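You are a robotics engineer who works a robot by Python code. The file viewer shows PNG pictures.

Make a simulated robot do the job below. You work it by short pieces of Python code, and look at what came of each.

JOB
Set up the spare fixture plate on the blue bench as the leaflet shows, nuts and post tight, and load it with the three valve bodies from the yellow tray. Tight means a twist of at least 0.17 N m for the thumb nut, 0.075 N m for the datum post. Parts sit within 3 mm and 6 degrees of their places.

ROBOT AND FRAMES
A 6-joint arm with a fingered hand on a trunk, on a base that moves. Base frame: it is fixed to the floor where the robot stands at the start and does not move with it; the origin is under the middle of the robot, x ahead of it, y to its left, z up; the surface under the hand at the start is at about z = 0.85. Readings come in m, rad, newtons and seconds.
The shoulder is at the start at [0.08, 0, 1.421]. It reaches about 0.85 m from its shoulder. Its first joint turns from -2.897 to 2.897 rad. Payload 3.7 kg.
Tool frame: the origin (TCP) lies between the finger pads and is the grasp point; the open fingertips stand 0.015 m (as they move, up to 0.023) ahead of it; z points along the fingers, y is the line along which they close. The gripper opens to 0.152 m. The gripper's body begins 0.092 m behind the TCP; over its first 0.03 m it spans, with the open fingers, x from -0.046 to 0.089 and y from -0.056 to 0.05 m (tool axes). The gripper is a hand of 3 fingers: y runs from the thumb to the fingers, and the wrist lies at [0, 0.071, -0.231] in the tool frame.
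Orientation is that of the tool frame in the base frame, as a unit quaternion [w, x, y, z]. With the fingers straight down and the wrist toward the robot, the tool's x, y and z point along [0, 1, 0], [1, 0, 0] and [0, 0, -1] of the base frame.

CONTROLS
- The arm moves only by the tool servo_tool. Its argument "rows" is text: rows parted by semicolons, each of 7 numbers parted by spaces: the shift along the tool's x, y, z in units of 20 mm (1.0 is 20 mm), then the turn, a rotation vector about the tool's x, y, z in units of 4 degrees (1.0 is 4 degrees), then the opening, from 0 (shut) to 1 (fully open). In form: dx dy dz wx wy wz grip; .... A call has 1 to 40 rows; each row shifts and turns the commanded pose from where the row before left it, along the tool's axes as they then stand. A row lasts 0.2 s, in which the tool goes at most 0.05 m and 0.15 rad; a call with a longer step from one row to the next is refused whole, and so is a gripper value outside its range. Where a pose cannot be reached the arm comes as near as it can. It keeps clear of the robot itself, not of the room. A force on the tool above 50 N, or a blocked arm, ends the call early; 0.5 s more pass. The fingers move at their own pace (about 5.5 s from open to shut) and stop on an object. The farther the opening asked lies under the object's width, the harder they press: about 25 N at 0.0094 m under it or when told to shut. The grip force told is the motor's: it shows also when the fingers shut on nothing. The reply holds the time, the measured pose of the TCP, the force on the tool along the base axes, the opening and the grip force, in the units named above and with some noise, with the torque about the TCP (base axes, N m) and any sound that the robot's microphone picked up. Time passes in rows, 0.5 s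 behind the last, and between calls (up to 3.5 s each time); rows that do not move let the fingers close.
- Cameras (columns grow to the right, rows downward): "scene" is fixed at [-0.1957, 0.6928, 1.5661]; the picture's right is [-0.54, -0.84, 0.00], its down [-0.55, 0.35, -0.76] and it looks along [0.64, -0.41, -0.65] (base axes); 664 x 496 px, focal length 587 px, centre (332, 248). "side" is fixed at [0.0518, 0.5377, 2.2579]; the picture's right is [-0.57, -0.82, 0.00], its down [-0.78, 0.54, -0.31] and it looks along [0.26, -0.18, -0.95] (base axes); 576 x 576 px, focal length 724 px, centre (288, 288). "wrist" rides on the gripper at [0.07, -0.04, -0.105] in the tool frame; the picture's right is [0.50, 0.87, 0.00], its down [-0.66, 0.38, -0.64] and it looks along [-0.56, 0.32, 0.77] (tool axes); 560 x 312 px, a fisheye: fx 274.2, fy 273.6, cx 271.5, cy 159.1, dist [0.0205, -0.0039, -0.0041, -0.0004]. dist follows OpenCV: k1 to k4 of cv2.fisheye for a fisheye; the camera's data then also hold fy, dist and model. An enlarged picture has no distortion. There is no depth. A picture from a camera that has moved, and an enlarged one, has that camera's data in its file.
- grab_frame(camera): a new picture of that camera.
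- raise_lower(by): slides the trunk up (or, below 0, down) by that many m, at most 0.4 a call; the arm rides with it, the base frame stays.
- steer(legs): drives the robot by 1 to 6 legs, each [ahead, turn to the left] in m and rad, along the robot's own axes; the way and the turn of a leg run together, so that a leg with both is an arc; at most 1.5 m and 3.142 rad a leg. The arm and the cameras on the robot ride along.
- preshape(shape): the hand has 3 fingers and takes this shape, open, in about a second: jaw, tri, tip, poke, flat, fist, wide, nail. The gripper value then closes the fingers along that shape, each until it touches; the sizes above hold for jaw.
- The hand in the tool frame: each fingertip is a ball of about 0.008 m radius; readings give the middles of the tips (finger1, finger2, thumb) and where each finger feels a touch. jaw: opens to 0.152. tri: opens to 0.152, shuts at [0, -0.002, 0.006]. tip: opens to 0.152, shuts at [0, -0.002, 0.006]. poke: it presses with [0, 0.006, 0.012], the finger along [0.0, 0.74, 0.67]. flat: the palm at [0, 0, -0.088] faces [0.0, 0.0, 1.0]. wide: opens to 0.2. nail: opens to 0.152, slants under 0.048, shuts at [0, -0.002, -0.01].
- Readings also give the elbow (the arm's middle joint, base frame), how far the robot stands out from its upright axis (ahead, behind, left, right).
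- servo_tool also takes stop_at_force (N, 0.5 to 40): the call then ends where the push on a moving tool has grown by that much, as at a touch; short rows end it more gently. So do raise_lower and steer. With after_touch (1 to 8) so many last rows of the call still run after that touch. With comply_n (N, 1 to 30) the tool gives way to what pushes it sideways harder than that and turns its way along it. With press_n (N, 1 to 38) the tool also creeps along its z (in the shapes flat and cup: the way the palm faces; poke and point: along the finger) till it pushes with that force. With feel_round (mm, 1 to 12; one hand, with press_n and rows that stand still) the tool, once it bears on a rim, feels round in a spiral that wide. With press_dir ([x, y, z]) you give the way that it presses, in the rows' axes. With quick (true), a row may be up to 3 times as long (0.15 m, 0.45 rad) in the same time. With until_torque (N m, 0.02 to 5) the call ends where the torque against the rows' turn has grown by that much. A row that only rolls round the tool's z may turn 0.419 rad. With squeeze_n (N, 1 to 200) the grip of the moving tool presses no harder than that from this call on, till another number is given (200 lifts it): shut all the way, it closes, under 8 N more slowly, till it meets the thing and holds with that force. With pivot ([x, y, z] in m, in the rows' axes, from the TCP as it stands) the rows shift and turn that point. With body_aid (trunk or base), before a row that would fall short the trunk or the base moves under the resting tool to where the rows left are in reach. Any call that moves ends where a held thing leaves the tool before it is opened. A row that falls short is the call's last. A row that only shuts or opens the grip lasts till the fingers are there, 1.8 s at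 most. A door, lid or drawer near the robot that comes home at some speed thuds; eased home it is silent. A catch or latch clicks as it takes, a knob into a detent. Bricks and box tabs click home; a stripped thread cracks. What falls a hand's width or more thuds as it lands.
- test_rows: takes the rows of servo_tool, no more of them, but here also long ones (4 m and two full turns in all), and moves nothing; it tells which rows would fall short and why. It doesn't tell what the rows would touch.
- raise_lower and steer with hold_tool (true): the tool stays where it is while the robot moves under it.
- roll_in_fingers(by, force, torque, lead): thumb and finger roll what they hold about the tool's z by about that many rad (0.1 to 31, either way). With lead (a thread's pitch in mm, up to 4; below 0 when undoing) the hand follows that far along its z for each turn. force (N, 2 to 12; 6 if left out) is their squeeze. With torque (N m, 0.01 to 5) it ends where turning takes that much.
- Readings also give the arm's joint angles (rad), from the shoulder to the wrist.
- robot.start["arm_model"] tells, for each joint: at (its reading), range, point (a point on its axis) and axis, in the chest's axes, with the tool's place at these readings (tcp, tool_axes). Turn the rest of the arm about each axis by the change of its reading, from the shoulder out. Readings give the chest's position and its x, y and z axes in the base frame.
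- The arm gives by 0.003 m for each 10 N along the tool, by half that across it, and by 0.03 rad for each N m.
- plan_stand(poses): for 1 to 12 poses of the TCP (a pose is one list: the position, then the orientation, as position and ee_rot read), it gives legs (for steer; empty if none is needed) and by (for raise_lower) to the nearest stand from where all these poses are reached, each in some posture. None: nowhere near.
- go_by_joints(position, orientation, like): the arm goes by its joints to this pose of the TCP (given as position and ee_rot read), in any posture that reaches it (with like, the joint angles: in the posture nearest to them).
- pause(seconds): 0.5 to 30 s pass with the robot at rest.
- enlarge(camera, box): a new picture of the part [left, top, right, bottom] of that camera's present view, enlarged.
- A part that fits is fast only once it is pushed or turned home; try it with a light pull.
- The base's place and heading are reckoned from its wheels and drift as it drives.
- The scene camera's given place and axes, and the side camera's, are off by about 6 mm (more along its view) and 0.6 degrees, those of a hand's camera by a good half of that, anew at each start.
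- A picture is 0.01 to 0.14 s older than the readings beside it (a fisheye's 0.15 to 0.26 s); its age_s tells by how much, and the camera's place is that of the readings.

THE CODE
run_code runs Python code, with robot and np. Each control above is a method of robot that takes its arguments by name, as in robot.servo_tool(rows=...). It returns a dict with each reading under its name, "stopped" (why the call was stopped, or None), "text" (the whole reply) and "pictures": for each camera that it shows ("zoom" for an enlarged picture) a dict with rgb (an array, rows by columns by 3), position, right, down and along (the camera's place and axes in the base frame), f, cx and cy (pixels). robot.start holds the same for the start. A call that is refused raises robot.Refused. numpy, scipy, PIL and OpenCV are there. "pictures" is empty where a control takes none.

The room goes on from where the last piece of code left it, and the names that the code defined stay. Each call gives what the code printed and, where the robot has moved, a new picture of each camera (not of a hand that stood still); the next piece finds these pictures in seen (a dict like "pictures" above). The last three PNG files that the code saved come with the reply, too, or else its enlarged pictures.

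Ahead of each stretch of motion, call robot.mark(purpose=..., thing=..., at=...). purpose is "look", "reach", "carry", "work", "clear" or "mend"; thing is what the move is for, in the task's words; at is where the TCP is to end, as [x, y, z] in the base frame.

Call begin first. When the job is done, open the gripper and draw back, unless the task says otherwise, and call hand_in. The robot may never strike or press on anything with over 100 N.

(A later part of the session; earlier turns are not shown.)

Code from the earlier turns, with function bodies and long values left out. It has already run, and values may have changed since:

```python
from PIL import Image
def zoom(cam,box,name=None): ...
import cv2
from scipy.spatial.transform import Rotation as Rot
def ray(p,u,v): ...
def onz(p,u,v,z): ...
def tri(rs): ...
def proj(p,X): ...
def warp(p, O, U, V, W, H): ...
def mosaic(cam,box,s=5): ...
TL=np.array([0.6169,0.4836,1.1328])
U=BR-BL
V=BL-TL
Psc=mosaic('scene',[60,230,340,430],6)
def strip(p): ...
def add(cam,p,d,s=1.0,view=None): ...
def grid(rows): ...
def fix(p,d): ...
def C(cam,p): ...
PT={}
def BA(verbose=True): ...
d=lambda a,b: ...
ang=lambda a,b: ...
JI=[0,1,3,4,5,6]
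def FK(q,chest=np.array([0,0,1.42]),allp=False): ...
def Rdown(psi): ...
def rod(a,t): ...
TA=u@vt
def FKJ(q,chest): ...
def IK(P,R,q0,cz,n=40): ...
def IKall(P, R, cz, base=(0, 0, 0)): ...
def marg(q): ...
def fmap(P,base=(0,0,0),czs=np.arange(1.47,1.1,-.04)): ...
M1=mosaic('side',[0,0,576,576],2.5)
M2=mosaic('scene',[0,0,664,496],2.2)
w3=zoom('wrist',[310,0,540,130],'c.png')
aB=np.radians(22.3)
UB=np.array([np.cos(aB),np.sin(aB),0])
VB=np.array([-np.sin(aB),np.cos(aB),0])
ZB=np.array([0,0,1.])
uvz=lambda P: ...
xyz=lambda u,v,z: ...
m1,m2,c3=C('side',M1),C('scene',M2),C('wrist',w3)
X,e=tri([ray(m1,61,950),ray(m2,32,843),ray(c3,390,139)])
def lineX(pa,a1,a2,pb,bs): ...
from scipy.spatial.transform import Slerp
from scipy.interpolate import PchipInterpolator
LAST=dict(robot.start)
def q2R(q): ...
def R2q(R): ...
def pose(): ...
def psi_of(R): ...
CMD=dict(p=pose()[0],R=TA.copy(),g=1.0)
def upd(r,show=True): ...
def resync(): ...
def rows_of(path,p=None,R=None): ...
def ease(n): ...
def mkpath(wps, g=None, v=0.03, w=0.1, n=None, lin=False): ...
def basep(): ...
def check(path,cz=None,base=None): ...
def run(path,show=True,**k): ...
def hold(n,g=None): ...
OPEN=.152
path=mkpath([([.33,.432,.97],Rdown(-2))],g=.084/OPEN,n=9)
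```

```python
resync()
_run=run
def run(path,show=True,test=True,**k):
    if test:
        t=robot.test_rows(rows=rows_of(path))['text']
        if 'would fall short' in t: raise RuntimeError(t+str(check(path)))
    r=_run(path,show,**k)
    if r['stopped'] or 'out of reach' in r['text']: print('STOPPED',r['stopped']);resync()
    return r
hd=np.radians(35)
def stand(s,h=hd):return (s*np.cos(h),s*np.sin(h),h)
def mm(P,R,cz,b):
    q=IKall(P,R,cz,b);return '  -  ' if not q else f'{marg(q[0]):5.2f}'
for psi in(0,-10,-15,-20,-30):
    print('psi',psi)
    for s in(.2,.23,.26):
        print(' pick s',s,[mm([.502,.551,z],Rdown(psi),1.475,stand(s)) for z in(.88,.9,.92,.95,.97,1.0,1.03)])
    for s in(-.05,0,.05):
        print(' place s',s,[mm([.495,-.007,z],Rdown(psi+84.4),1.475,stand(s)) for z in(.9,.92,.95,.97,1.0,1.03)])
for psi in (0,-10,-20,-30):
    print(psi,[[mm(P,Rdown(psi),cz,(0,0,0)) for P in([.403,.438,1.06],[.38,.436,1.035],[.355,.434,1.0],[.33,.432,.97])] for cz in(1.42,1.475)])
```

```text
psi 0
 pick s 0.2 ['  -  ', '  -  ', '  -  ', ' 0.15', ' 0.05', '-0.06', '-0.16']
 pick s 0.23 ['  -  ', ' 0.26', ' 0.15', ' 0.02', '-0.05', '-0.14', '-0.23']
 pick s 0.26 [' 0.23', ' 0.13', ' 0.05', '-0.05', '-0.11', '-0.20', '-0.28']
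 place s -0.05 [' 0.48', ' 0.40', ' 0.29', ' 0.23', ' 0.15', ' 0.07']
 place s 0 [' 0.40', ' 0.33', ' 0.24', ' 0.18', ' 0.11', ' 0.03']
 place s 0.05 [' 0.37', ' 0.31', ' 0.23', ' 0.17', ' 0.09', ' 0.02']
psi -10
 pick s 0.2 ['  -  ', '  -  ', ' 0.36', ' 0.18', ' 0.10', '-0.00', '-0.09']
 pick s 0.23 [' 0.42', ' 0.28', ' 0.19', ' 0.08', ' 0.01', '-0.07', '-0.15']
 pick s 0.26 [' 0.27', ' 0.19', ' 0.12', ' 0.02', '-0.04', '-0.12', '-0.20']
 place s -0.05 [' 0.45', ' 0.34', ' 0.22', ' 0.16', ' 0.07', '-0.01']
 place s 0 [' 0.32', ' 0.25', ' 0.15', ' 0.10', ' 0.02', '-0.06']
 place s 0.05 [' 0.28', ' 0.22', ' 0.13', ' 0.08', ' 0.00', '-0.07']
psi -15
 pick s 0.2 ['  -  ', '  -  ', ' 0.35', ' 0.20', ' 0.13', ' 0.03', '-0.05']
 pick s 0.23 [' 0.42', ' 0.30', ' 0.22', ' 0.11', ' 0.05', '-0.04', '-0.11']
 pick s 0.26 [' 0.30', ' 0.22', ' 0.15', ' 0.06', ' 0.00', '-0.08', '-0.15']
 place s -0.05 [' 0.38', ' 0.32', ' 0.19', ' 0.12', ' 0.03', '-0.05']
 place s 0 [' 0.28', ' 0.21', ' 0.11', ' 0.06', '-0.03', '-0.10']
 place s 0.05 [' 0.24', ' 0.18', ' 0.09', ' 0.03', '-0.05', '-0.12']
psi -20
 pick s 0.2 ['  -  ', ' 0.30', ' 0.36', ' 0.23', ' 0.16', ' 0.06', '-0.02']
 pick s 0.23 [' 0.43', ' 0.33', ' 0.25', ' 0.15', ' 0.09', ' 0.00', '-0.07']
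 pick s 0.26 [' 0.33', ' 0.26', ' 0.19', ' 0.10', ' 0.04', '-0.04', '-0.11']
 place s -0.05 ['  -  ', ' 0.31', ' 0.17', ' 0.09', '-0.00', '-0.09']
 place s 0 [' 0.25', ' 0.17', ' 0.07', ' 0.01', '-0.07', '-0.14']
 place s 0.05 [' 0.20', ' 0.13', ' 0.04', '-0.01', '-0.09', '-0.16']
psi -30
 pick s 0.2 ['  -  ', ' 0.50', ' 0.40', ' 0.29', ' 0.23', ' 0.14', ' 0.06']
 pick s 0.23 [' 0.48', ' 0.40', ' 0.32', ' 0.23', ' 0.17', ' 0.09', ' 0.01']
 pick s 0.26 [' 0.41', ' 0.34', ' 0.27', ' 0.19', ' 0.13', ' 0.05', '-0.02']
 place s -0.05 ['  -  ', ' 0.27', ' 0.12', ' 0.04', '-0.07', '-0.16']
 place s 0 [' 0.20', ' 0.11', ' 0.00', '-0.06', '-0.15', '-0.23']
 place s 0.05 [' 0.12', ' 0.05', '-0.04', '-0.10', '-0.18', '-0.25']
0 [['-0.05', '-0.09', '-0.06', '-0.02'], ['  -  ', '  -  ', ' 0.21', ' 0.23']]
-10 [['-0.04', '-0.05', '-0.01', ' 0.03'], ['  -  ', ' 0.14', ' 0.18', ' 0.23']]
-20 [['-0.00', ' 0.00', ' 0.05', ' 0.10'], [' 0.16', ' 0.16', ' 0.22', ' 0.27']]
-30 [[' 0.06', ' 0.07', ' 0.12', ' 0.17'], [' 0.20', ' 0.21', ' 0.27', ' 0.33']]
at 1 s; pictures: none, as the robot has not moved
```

```python
def FKw(q,cz,b):
    P,R,_,ps=FKJ(q,[0,0,cz]);Rb=rod([0,0,1],b[2]);return Rb@P+[b[0],b[1],0],Rb@R
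def jpath(wps,g=None,n=None,v=.03,w=.1):
    cz=LAST['chest position'][2];b=basep()
    al=[(CMD['p'],CMD['R'])]+[(np.array(a,float),R) for a,R in wps]
    qs=[np.array(LAST['joint angles'])[JI]]+[IKall(a,R,cz,b)[0] for a,R in al[1:]]
    off=[a-FKw(q,cz,b)[0] for (a,R),q in zip(al,qs)];ro=[Rot.from_matrix(R@FKw(q,cz,b)[1].T).as_rotvec() for (a,R),q in zip(al,qs)]
    s=np.r_[0,np.cumsum([max(np.linalg.norm(al[i+1][0]-al[i][0])/v,np.abs(qs[i+1]-qs[i]).max()/(1.5*w)) for i in range(len(wps))])]
    F=PchipInterpolator(s,np.c_[qs,off,ro])
    def at(t):
        x=F(t);P,R=FKw(x[:6],cz,b);return P+x[6:9],Rot.from_rotvec(x[9:]).as_matrix()@R
    ts=np.linspace(0,s[-1],200);ps=[at(t) for t in ts]
    L=np.r_[0,np.cumsum([max(np.linalg.norm(b_[0]-a[0])/v,Rot.from_matrix(a[1].T@b_[1]).magnitude()/w,1e-6) for a,b_ in zip(ps,ps[1:])])]
    n=n or int(np.ceil(L[-1]+3))
    vel=np.minimum(1,np.minimum(np.arange(n)+.6,n-np.arange(n)-.4)/3);u=np.cumsum(vel)/vel.sum()
    g=CMD['g'] if g is None else g
    return [(*at(t),g) for t in np.interp(u*L[-1],L,ts)]
def show(path,step=1):
    for (P,R,g),m in list(zip(path,check(path)))[::step]:print(uvz(P).round(3),'psi %.0f tilt %.0f'%(psi_of(R),np.degrees(np.arccos(min(1,-R[2,2])))),m)
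r=upd(robot.raise_lower(by=.055));resync()
path=jpath([([.314,.419,.965],Rdown(-10))],g=.084/OPEN);show(path)
r=run(path)
```

```text
t: 2.8
position: [0.403, 0.4385, 1.1144]
ee_rot: [0.0, 0.707, 0.708, -0.002]
wrist_force: [-0.1, 0.1, 0.1]
torque: [0.04, -0.04, 0.03]
grip_width: 0.0837
grip_force: 0.1
shape: jaw
fingertips: [[0.0441, 0.0251, 0.0057], [-0.0433, 0.0248, 0.006], [-0.0004, -0.0492, 0.0062]]
joint angles: [-0.84, 1.34, 0.0, 0.026, 0.518, -1.841, 0.857]
elbow: [0.3081, 0.2528, 1.4359]
trunk travel left (down, up): [-0.836, 0.004]
robot x, y, heading: [0.0007, 0.0004, -0.004]
stands out: [0.536, 0.268, 0.534, 0.304]
chest position: [0.0012, 0.0005, 1.4764]
chest axes: [[1.0, 0.0, -0.0002], [0.0, 1.0, -0.0003], [0.0002, 0.0003, 1.0]]
[0.539 0.254 1.11 ] psi -0 tilt 0 -0.01
[0.536 0.258 1.097] psi -1 tilt 0 0.05
[0.531 0.263 1.076] psi -2 tilt 0 None
[0.522 0.267 1.053] psi -4 tilt 0 0.18
[0.51  0.27  1.031] psi -5 tilt 0 0.17
[0.496 0.272 1.011] psi -7 tilt 0 0.17
[0.48  0.272 0.991] psi -8 tilt 0 0.17
[0.464 0.27  0.976] psi -9 tilt 0 0.17
[0.453 0.269 0.968] psi -10 tilt 0 0.17
[0.45  0.269 0.965] psi -10 tilt 0 0.17
t: 5.2
position: [0.313, 0.4171, 0.9657]
ee_rot: [0.001, 0.767, 0.641, -0.003]
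wrist_force: [1.0, 0.1, 0.1]
torque: [0.02, 0.0, -0.04]
grip_width: 0.0837
grip_force: 0.0
shape: jaw
fingertips: [[0.0441, 0.0251, 0.0057], [-0.0433, 0.0248, 0.006], [-0.0004, -0.0492, 0.0062]]
joint angles: [-0.93, 0.696, 0.0, 0.855, 0.641, -1.85, 1.197]
elbow: [0.2265, 0.1968, 1.2358]
joints allow a turn about the tool's z of: [1.745, -0.698]
trunk travel left (down, up): [-0.836, 0.004]
robot x, y, heading: [0.0007, 0.0004, -0.004]
stands out: [0.444, 0.268, 0.521, 0.304]
chest position: [0.0001, -0.0001, 1.475]
chest axes: [[1.0, 0.0, 0.0], [0.0, 1.0, -0.0001], [0.0, 0.0001, 1.0]]
pose err mm [-1.  -1.9  0.7] deg [-0.31  0.19 -0.23]
at 5 s; pictures: scene, wrist, side
```

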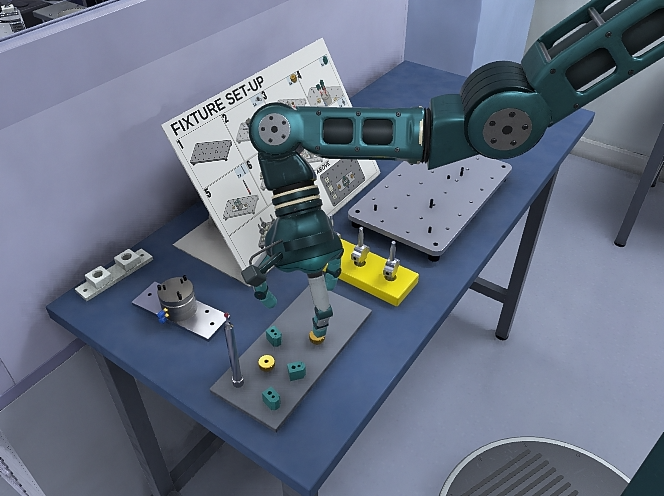

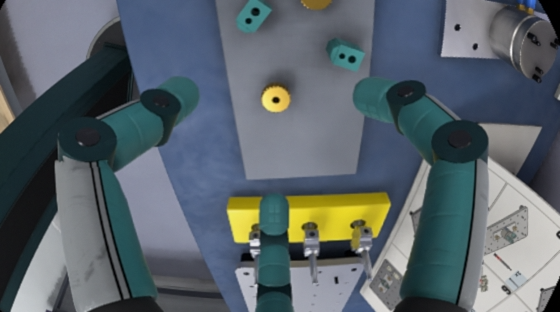

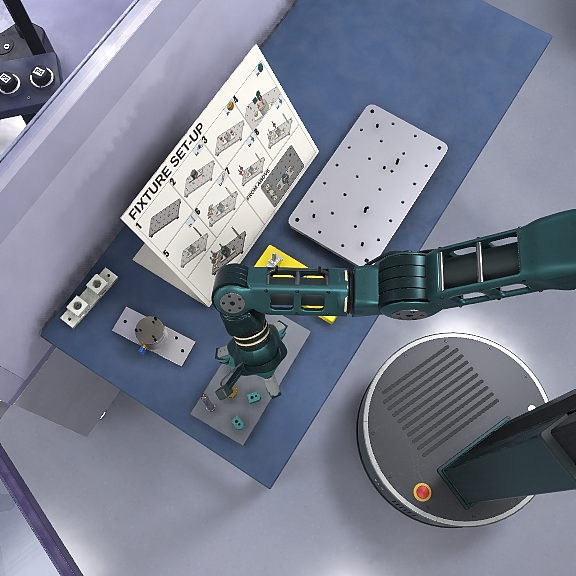

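```python
def wmosaic(box=(0,0,560,312),s=3):
    base=robot.grab_frame(camera='wrist')['pictures']['wrist']
    P=dict(base);P['f']*=s;P['fy']*=s;P['cx']=(base['cx']-box[0])*s;P['cy']=(base['cy']-box[1])*s
    W=int((box[2]-box[0])*s);H=int((box[3]-box[1])*s)
    uu,vv=np.meshgrid(np.arange(W)+.5,np.arange(H)+.5)
    x=(uu-P['cx'])/P['f'];y=(vv-P['cy'])/P['fy'];td=np.hypot(x,y)+1e-9;k=P['dist']
    T=np.linspace(0,1.45,3000);th=np.interp(td,T*(1+k[0]*T**2+k[1]*T**4+k[2]*T**6+k[3]*T**8),T)
    x*=np.tan(th)/td;y*=np.tan(th)/td
    out=np.zeros((H,W,3),np.uint8);t=400/s
    xs=np.linspace(box[0],box[2],int(np.ceil((box[2]-box[0])/t))+1);ys=np.linspace(box[1],box[3],int(np.ceil((box[3]-box[1])/t))+1)
    for x0,x1 in zip(xs,xs[1:]):
        for y0,y1 in zip(ys,ys[1:]):
            z=zoom('wrist',[max(0,int(x0)-4),max(0,int(y0)-4),min(560,int(x1)+4),min(312,int(y1)+4)])
            sl=np.s_[int((y0-box[1])*s):int((y1-box[1])*s)+1,int((x0-box[0])*s):int((x1-box[0])*s)+1]
            out[sl]=cv2.remap(z['rgb'],(x[sl]*z['f']+z['cx']-.5).astype(np.float32),(y[sl]*z['f']+z['cy']-.5).astype(np.float32),cv2.INTER_CUBIC)
    P['rgb']=out;return P
def save(p,n):Image.fromarray(p['rgb'] if isinstance(p,dict) else p).save(n)
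Msi=mosaic('side',[110,35,330,315],6)
im,m=warp(Msi,TL-.04*U-.04*V,1.08*U,1.08*V,1800,1350);save(im,'a.png')
Fsi2=mosaic('side',[280,95,460,275],6);save(Fsi2,'b.png')
W1=wmosaic();save(W1,'c.png');print(strip(W1))
```

```text
{'position': array([0.286 , 0.4948, 1.0702]), 'right': array([ 0.941 ,  0.3385, -0.0031]), 'down': array([ 0.2601, -0.717 ,  0.6468]), 'along': array([ 0.2168, -0.6093, -0.7627]), 'f': 822.5999999999999, 'cx': 814.5, 'cy': 477.29999999999995, 'fy': 820.8000000000001, 'dist': array([ 0.0205, -0.0039, -0.0041, -0.0004]), 'model': 'fisheye', 'age_s': 0.227}
at 5 s; pictures: a.png, b.png, c.png
```

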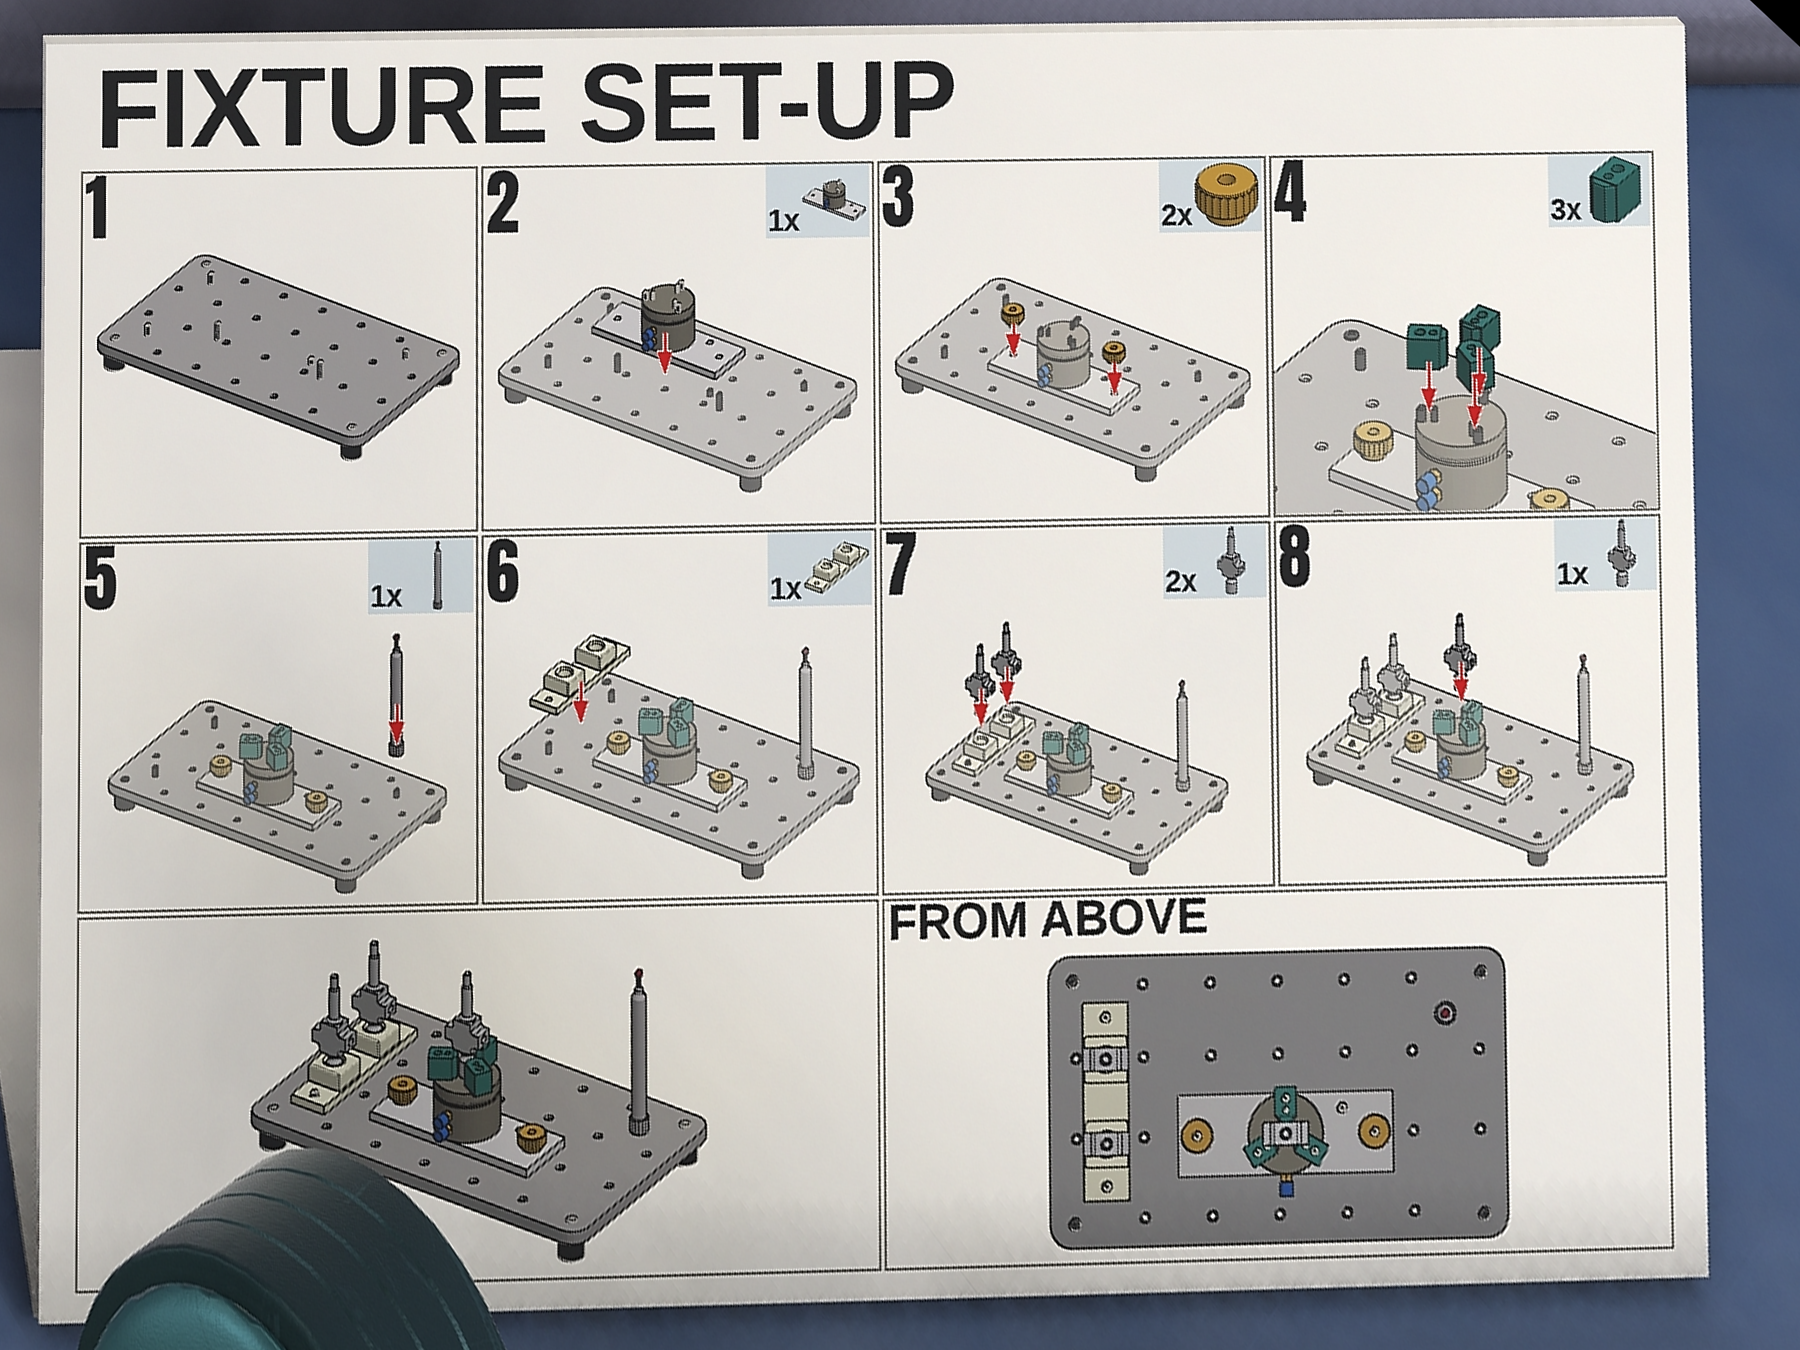

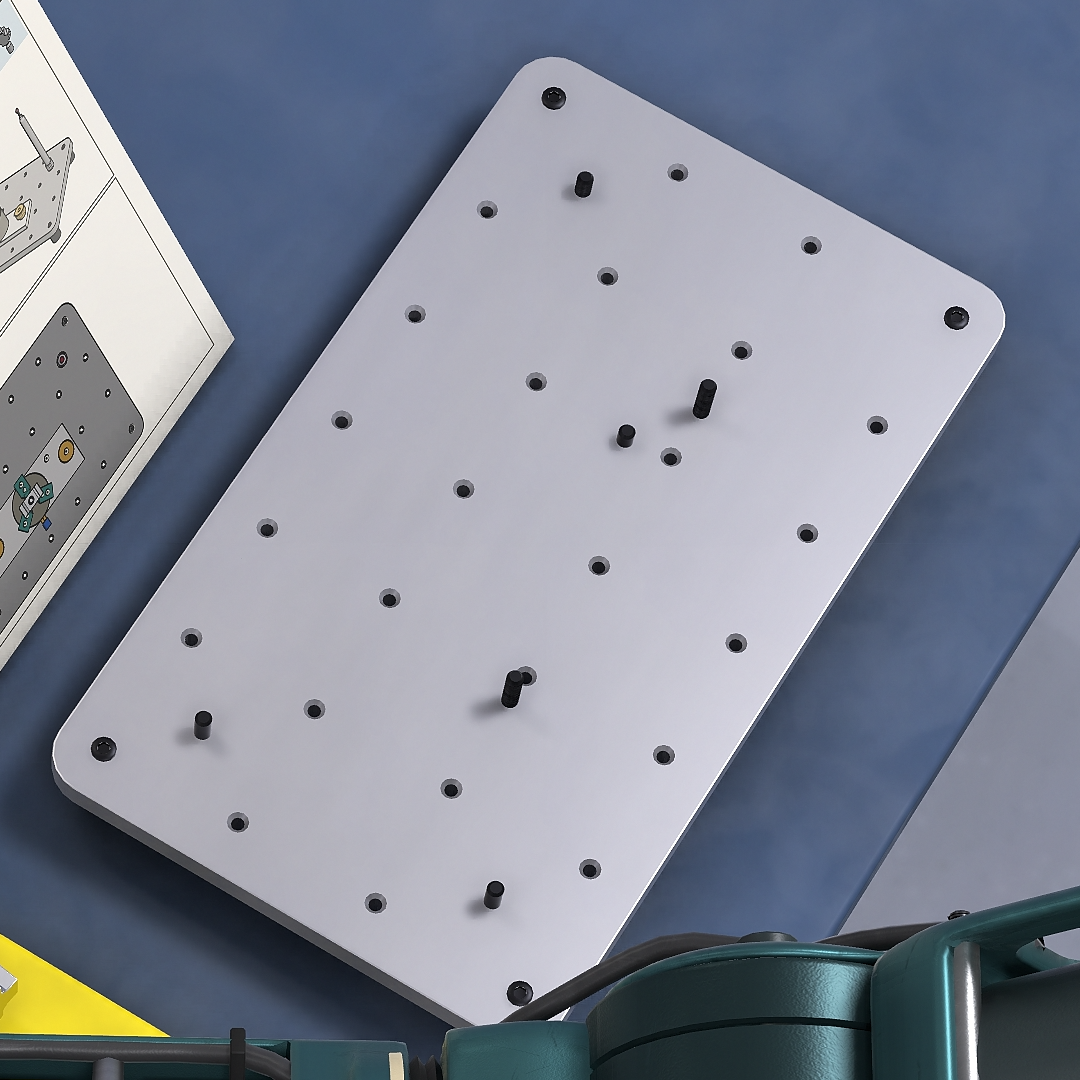

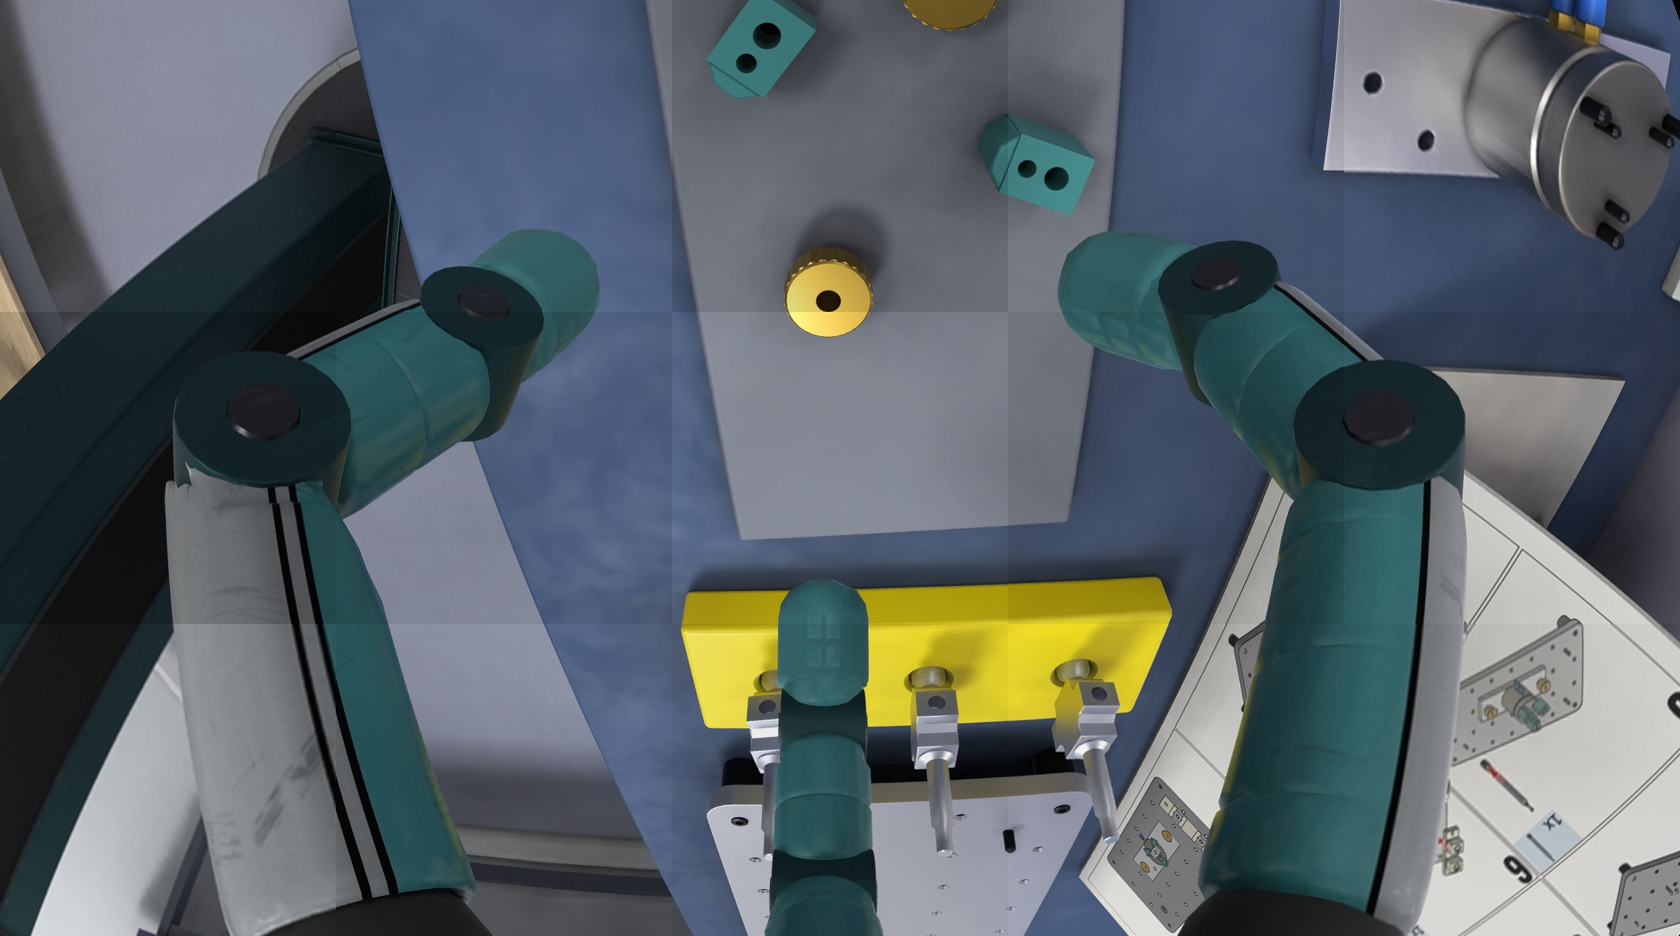

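```python
add('wrist',W1,dict(nA=(828,300.5),j1b=(1056,178),j1s=(1027,169),j2b=(767,35.5),j2s=(746.5,63),ch2=(1373,82),ch3=(1426,140),cc4=(1324,169),v1t=(1112,839),v2t=(945,852.5),H01=(1038,849),H02=(1025,881),H03=(1014,909),H12=(944,887),H13=(937,913),H31=(755,859)),view=1)
add('scene',Psc,dict(ch3=(882,488)))
add('wrist',w3,dict(ch2=(45,394.5),ch3=(65.5,416),ch1=(181.5,401),bh1=(327,342),bh2=(220,477.5),bs1=(311,385),bs2=(255,452.5)),view=0)
add('side',Fsi2,dict(H10=(238,822),H11=(314,708.5),H20=(375.5,902),H21=(451,788),H31=(590,868),H32=(663.5,755)))
add('side',Fsi2,dict(st1=(514.5,676.5),bp1=(203.5,717),bp2=(495.5,887)),s=1.5)
EXTRA=[]
BA()
for n,v in PT.items():
    if n[0]!='H' or n in('H10','H16','H01','H31'):print(n,v)
print(d('H10','H16'),d('H01','H31'),d('st1','st2'),d('ch1','ch2'),d('bp1','bp2'),d('bh1','bh2'))
print(ang('H10','H16'),ang('st1','st2'),ang('ch1','ch2'),ang('bp2','bp1'),ang('bh1','bh2'))
Hsc=mosaic('scene',[215,190,355,400],6);save(Hsc,'a.png')
Hsi=mosaic('side',[190,320,310,420],6);save(Hsi,'b.png')
```

```text
scene None rms 0.34 []
side None rms 0.32 []
wrist 0 rms 0.39 []
scene None rms 0.28 []
side None rms 0.39 []
wrist 0 rms 0.12 []
wrist 1 rms 0.54 [('H03', [-2.3, -0.8])]
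wrist 0 rms 0.47 []
side None rms 0.36 []
{'scene': array([-0.0021, -0.0014,  0.0031, -0.0099, -0.0046,  0.0001]), 'side': array([ 0.0011,  0.0016, -0.0044,  0.0035,  0.0003,  0.003 ]), 'wrist': array([-0.0029, -0.0006,  0.0001,  0.001 ,  0.0006, -0.0056])}
{0: array([-0.0001,  0.0001,  0.0001, -0.    , -0.    ,  0.0001]), 1: array([ 0.    , -0.0001, -0.0001,  0.0001,  0.0001, -0.0003])}
H01 [0.552  0.127  0.8804]
H10 [0.4862 0.1544 0.8804]
H16 [ 0.6012 -0.1248  0.8804]
H31 [0.4031 0.0657 0.8803]
ball [0.314  0.5349 1.0047]
bh1 [0.6287 0.6713 0.8563]
bh2 [0.664  0.56   0.8563]
bs1 [0.6373 0.6432 0.8732]
bs2 [0.6548 0.5879 0.8732]
cc1 [0.5857 0.5641 0.8562]
cc2 [0.5591 0.6137 0.8562]
cc3 [0.4171 0.5379 0.8562]
cc4 [0.4437 0.4886 0.8562]
ch1 [0.5604 0.5822 0.8562]
ch2 [0.443  0.5199 0.8562]
j1b [0.3601 0.453  0.8783]
j1s [0.3521 0.4522 0.8782]
j2b [0.2829 0.46   0.8782]
j2s [0.2806 0.4524 0.8782]
j3b [0.2623 0.5097 0.8782]
j3s [0.2543 0.5085 0.8782]
nA [0.321  0.3974 0.8732]
nB [0.3173 0.4865 0.8732]
v1t [0.4802 0.2714 0.9482]
v2t [0.4223 0.2479 0.9482]
v3t [0.3645 0.2242 0.9482]
bp1 [0.521  0.1446 0.8922]
bp2 [0.4133 0.1    0.892 ]
cA_b [0.5125 0.5291 0.9106]
cA_s [0.5086 0.5363 0.9108]
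cB_b [0.514  0.5719 0.9106]
cB_s [0.5099 0.5651 0.9104]
cC_b [0.4773 0.5513 0.9095]
cC_s [0.4843 0.5516 0.9107]
dw [ 0.5268 -0.0434  0.8872]
ps [ 0.615  -0.0911  0.8906]
st1 [0.4694 0.0509 0.9006]
st2 [ 0.52   -0.0719  0.9005]
ch3 [0.4724 0.5161 0.8562]
0.3019989059376251 0.16095088452943354 0.13277497898577265 0.1329411810860461 0.11663457948424848 0.11677108495759174
-67.60819029155441 -67.603305732409 -152.05994503364246 22.49802412129815 -72.43390766567565
at 5 s; pictures: a.png, b.png
```

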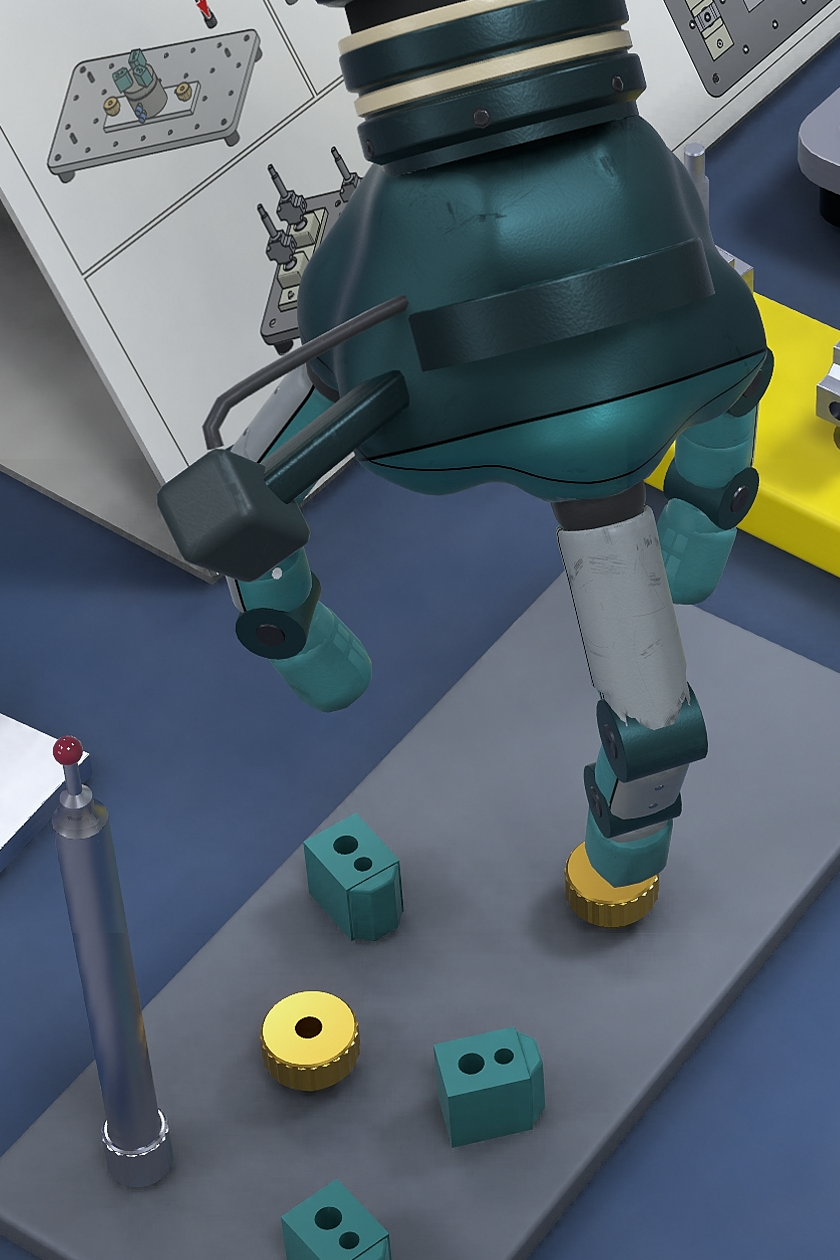

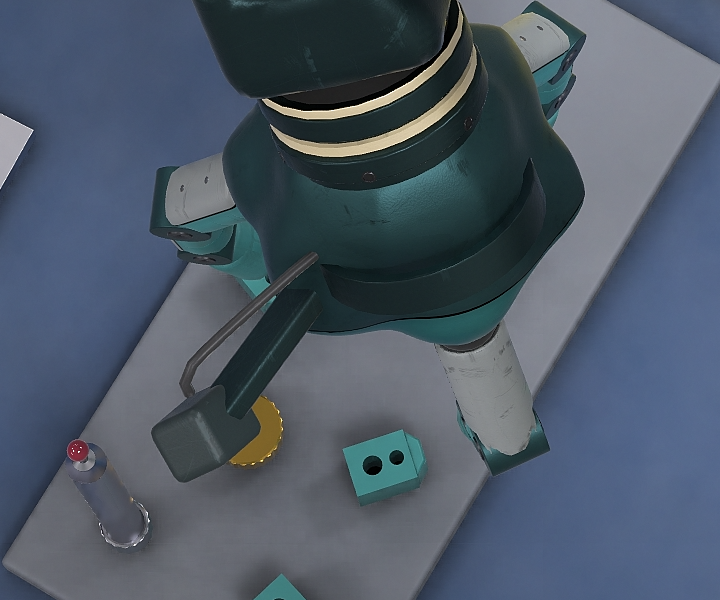

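```python
r=upd(robot.steer(legs=[[0,hd+.004]],hold_tool=True));resync()
W2=wmosaic();
def overlay(p,cam,names=None,pts=None,fixd=True):
    im=p['rgb'].copy();q=C(cam,p) if fixd else p
    D={n:PT[n] for n in (PT if names is None else names)};D.update(pts or {})
    for n,X in D.items():
        if (X-q['position'])@q['along']<=0:continue
        u,v=proj(q,X)
        if 0<=u<im.shape[1] and 0<=v<im.shape[0]:
            cv2.drawMarker(im,(int(u),int(v)),(255,0,0),cv2.MARKER_CROSS,7,1);cv2.putText(im,n,(int(u)+6,int(v)-8),0,.4,(255,60,0),1)
    return im
save(overlay(W2,'wrist'),'a.png')
```

```text
t: 10.7
position: [0.3164, 0.4157, 0.9663]
ee_rot: [-0.002, 0.77, 0.638, -0.003]
wrist_force: [0.8, -0.1, -0.3]
torque: [-0.02, 0.0, -0.03]
grip_width: 0.0837
grip_force: 0.0
shape: jaw
fingertips: [[0.0441, 0.0251, 0.0057], [-0.0433, 0.0248, 0.006], [-0.0004, -0.0492, 0.0062]]
joint angles: [-0.232, 0.579, 0.0, 1.073, 0.648, -1.981, 1.19]
elbow: [0.2093, 0.2047, 1.2084]
trunk travel left (down, up): [-0.836, 0.004]
robot x, y, heading: [-0.0025, -0.0008, 0.605]
stands out: [0.603, 0.268, 0.304, 0.304]
chest position: [0.0002, -0.0003, 1.475]
chest axes: [[0.8213, 0.5705, -0.0001], [-0.5705, 0.8213, 0.0], [0.0001, 0.0, 1.0]]
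at 11 s; pictures: scene, wrist, side, a.png
```

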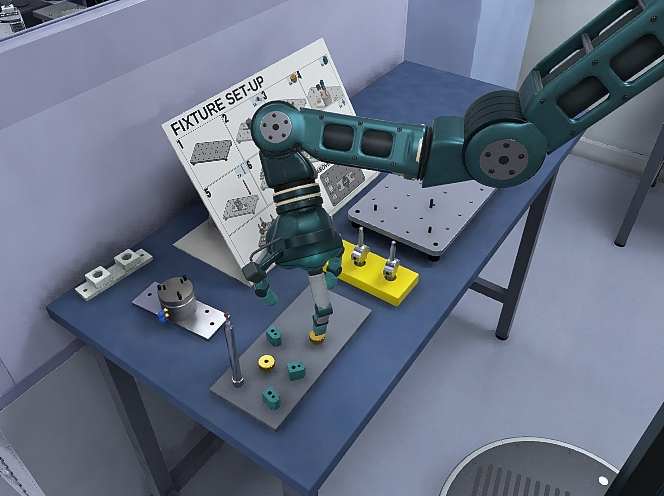

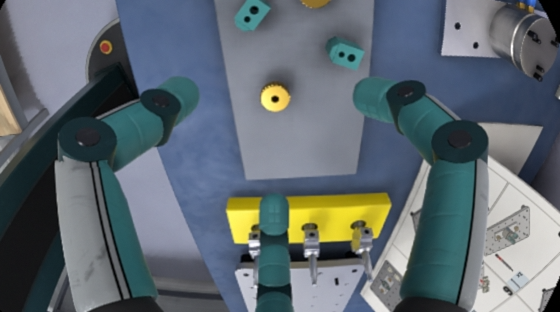

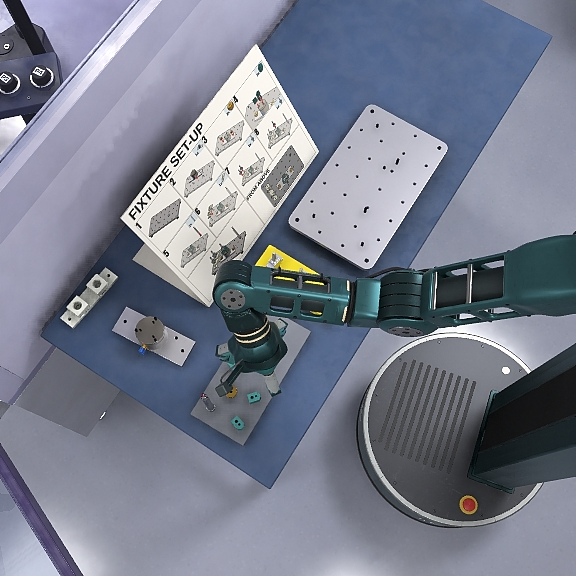

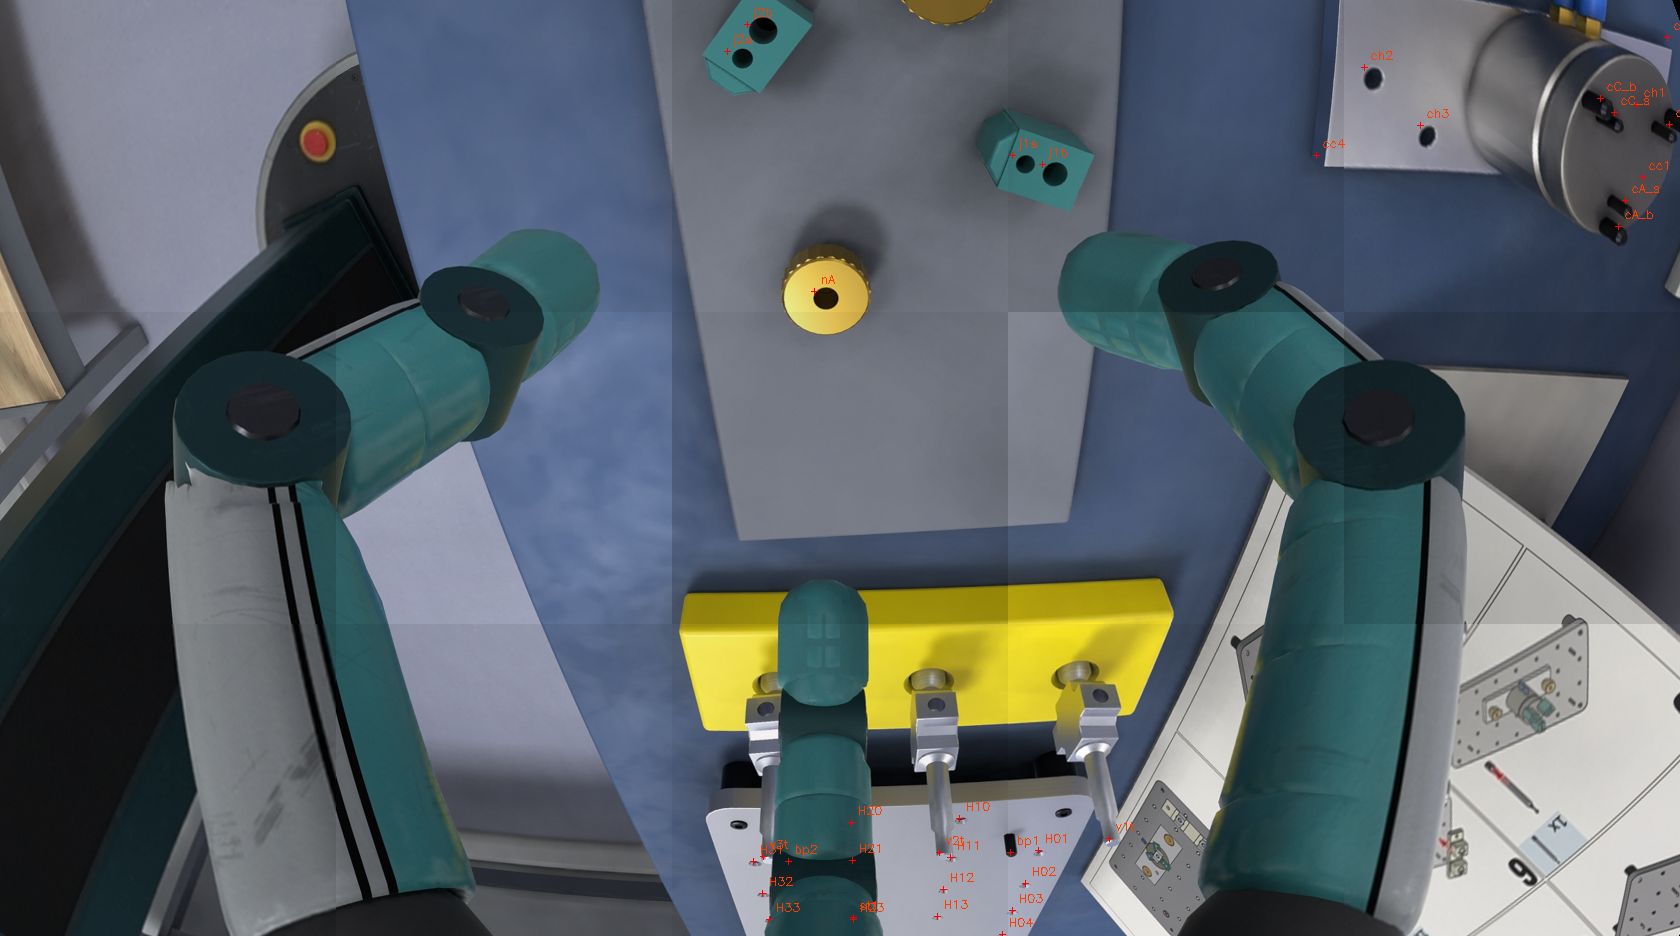

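```python
r=upd(robot.steer(legs=[[.23,0]]));resync()
W3=wmosaic();save(overlay(W3,'wrist'),'a.png')
```

```text
t: 12.3
position: [0.5051, 0.5485, 0.963]
ee_rot: [-0.002, 0.769, 0.639, -0.005]
wrist_force: [0.4, 1.6, -0.2]
torque: [-0.05, 0.02, -0.03]
grip_width: 0.0837
grip_force: 0.1
shape: jaw
fingertips: [[0.0441, 0.0251, 0.0057], [-0.0433, 0.0248, 0.006], [-0.0004, -0.0492, 0.0062]]
joint angles: [-0.232, 0.581, 0.0, 1.072, 0.648, -1.981, 1.19]
elbow: [0.3991, 0.3363, 1.2114]
trunk travel left (down, up): [-0.836, 0.004]
robot x, y, heading: [0.1905, 0.1293, 0.611]
stands out: [0.608, 0.268, 0.304, 0.304]
chest position: [0.1931, 0.134, 1.4765]
chest axes: [[0.8198, 0.5726, -0.0049], [-0.5726, 0.8198, -0.0001], [0.004, 0.0029, 1.0]]
at 12 s; pictures: scene, wrist, side, a.png
```

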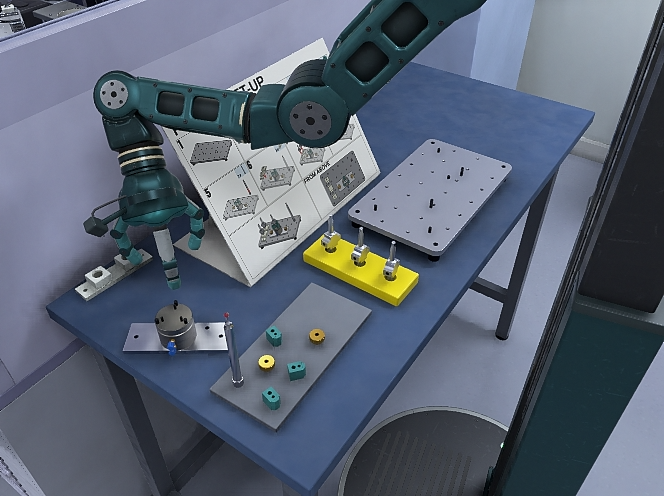

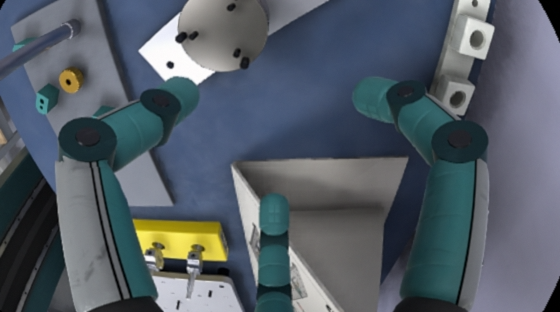

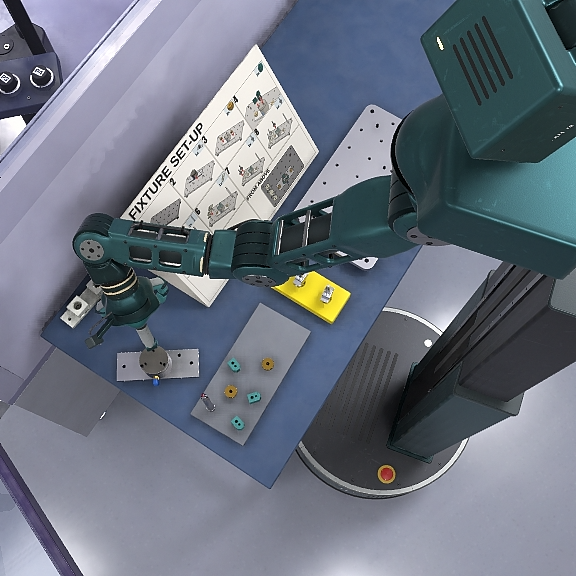

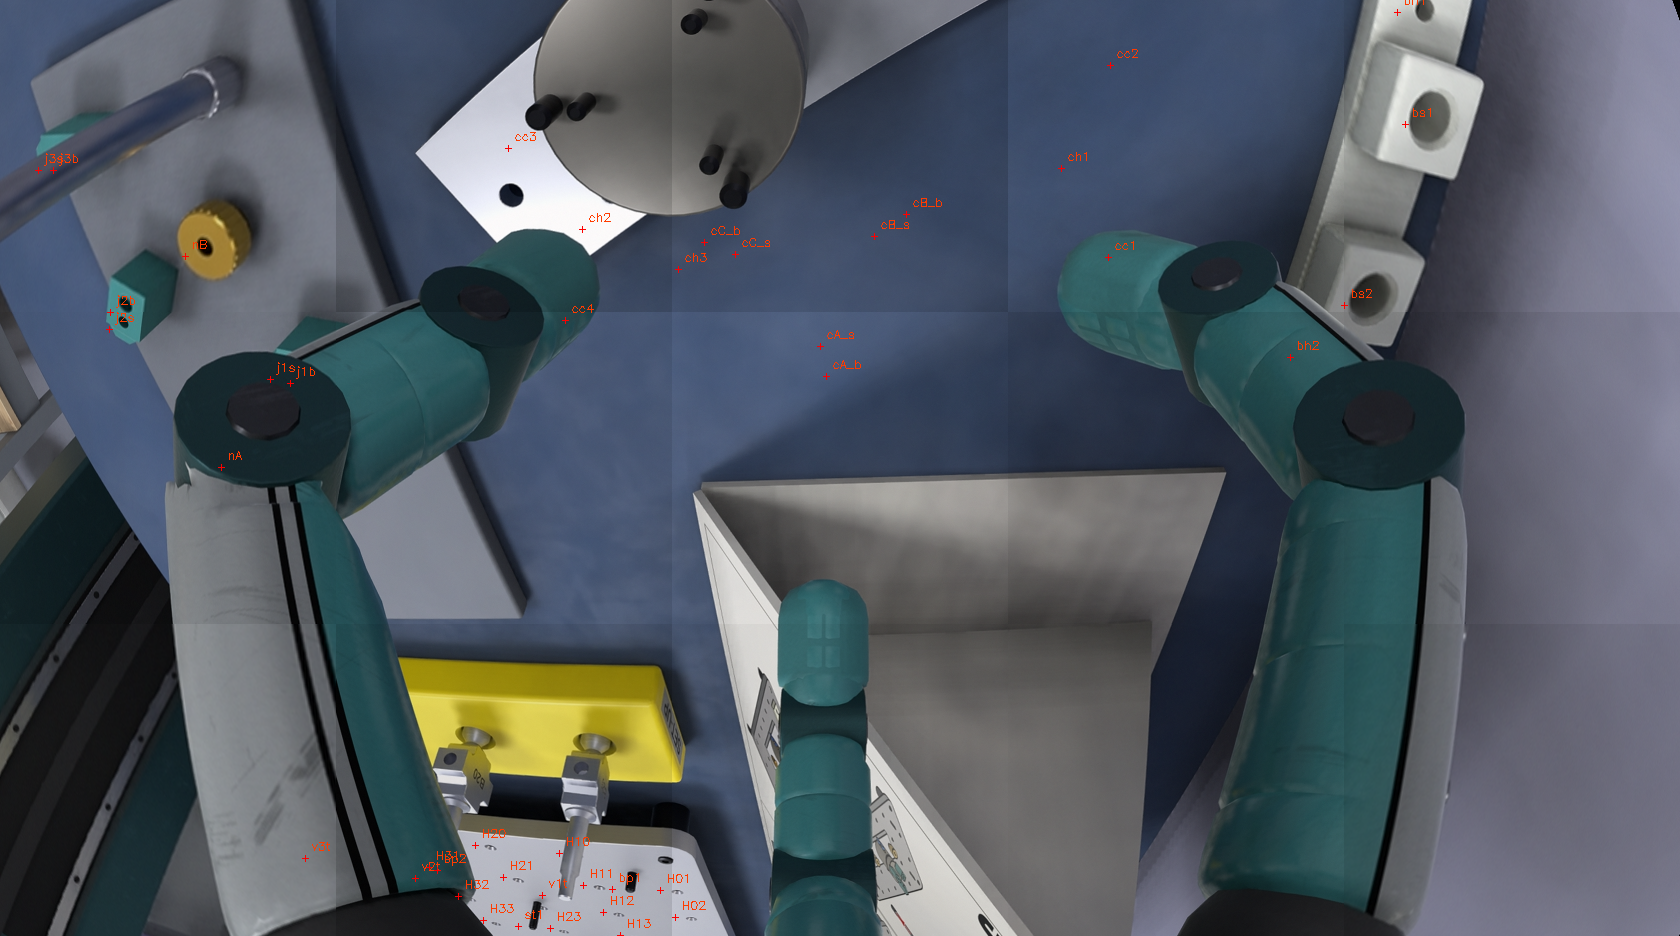

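```python
r=upd(robot.pause(seconds=.5));resync()
W3=wmosaic();save(overlay(W3,'wrist',[n for n in PT if n[0]!='c']),'a.png')
Psc2=mosaic('scene',[60,230,340,430],6); save(overlay(Psc2,'scene',[n for n in PT if n[0]!='c']),'b.png')
Psi2=mosaic('side',[50,260,300,450],6); save(overlay(Psi2,'side',[n for n in PT if n[0]!='c']),'c.png')
```

```text
t: 12.8
position: [0.5033, 0.5473, 0.9648]
ee_rot: [-0.001, 0.769, 0.64, -0.003]
wrist_force: [0.0, 0.3, -1.2]
mean force: [-0.21, 0.08, -0.57]
torque: [-0.01, 0.04, -0.02]
grip_width: 0.0837
grip_force: 0.0
shape: jaw
fingertips: [[0.0441, 0.0251, 0.0057], [-0.0433, 0.0248, 0.006], [-0.0004, -0.0492, 0.0062]]
joint angles: [-0.232, 0.579, 0.0, 1.075, 0.648, -1.981, 1.19]
elbow: [0.3976, 0.3353, 1.2094]
trunk travel left (down, up): [-0.836, 0.004]
robot x, y, heading: [0.1903, 0.1292, 0.611]
stands out: [0.605, 0.268, 0.304, 0.304]
chest position: [0.1892, 0.1317, 1.4761]
chest axes: [[0.8198, 0.5726, -0.0018], [-0.5726, 0.8198, 0.0], [0.0015, 0.0011, 1.0]]
at 13 s; pictures: scene, wrist, side, a.png, b.png, c.png
```

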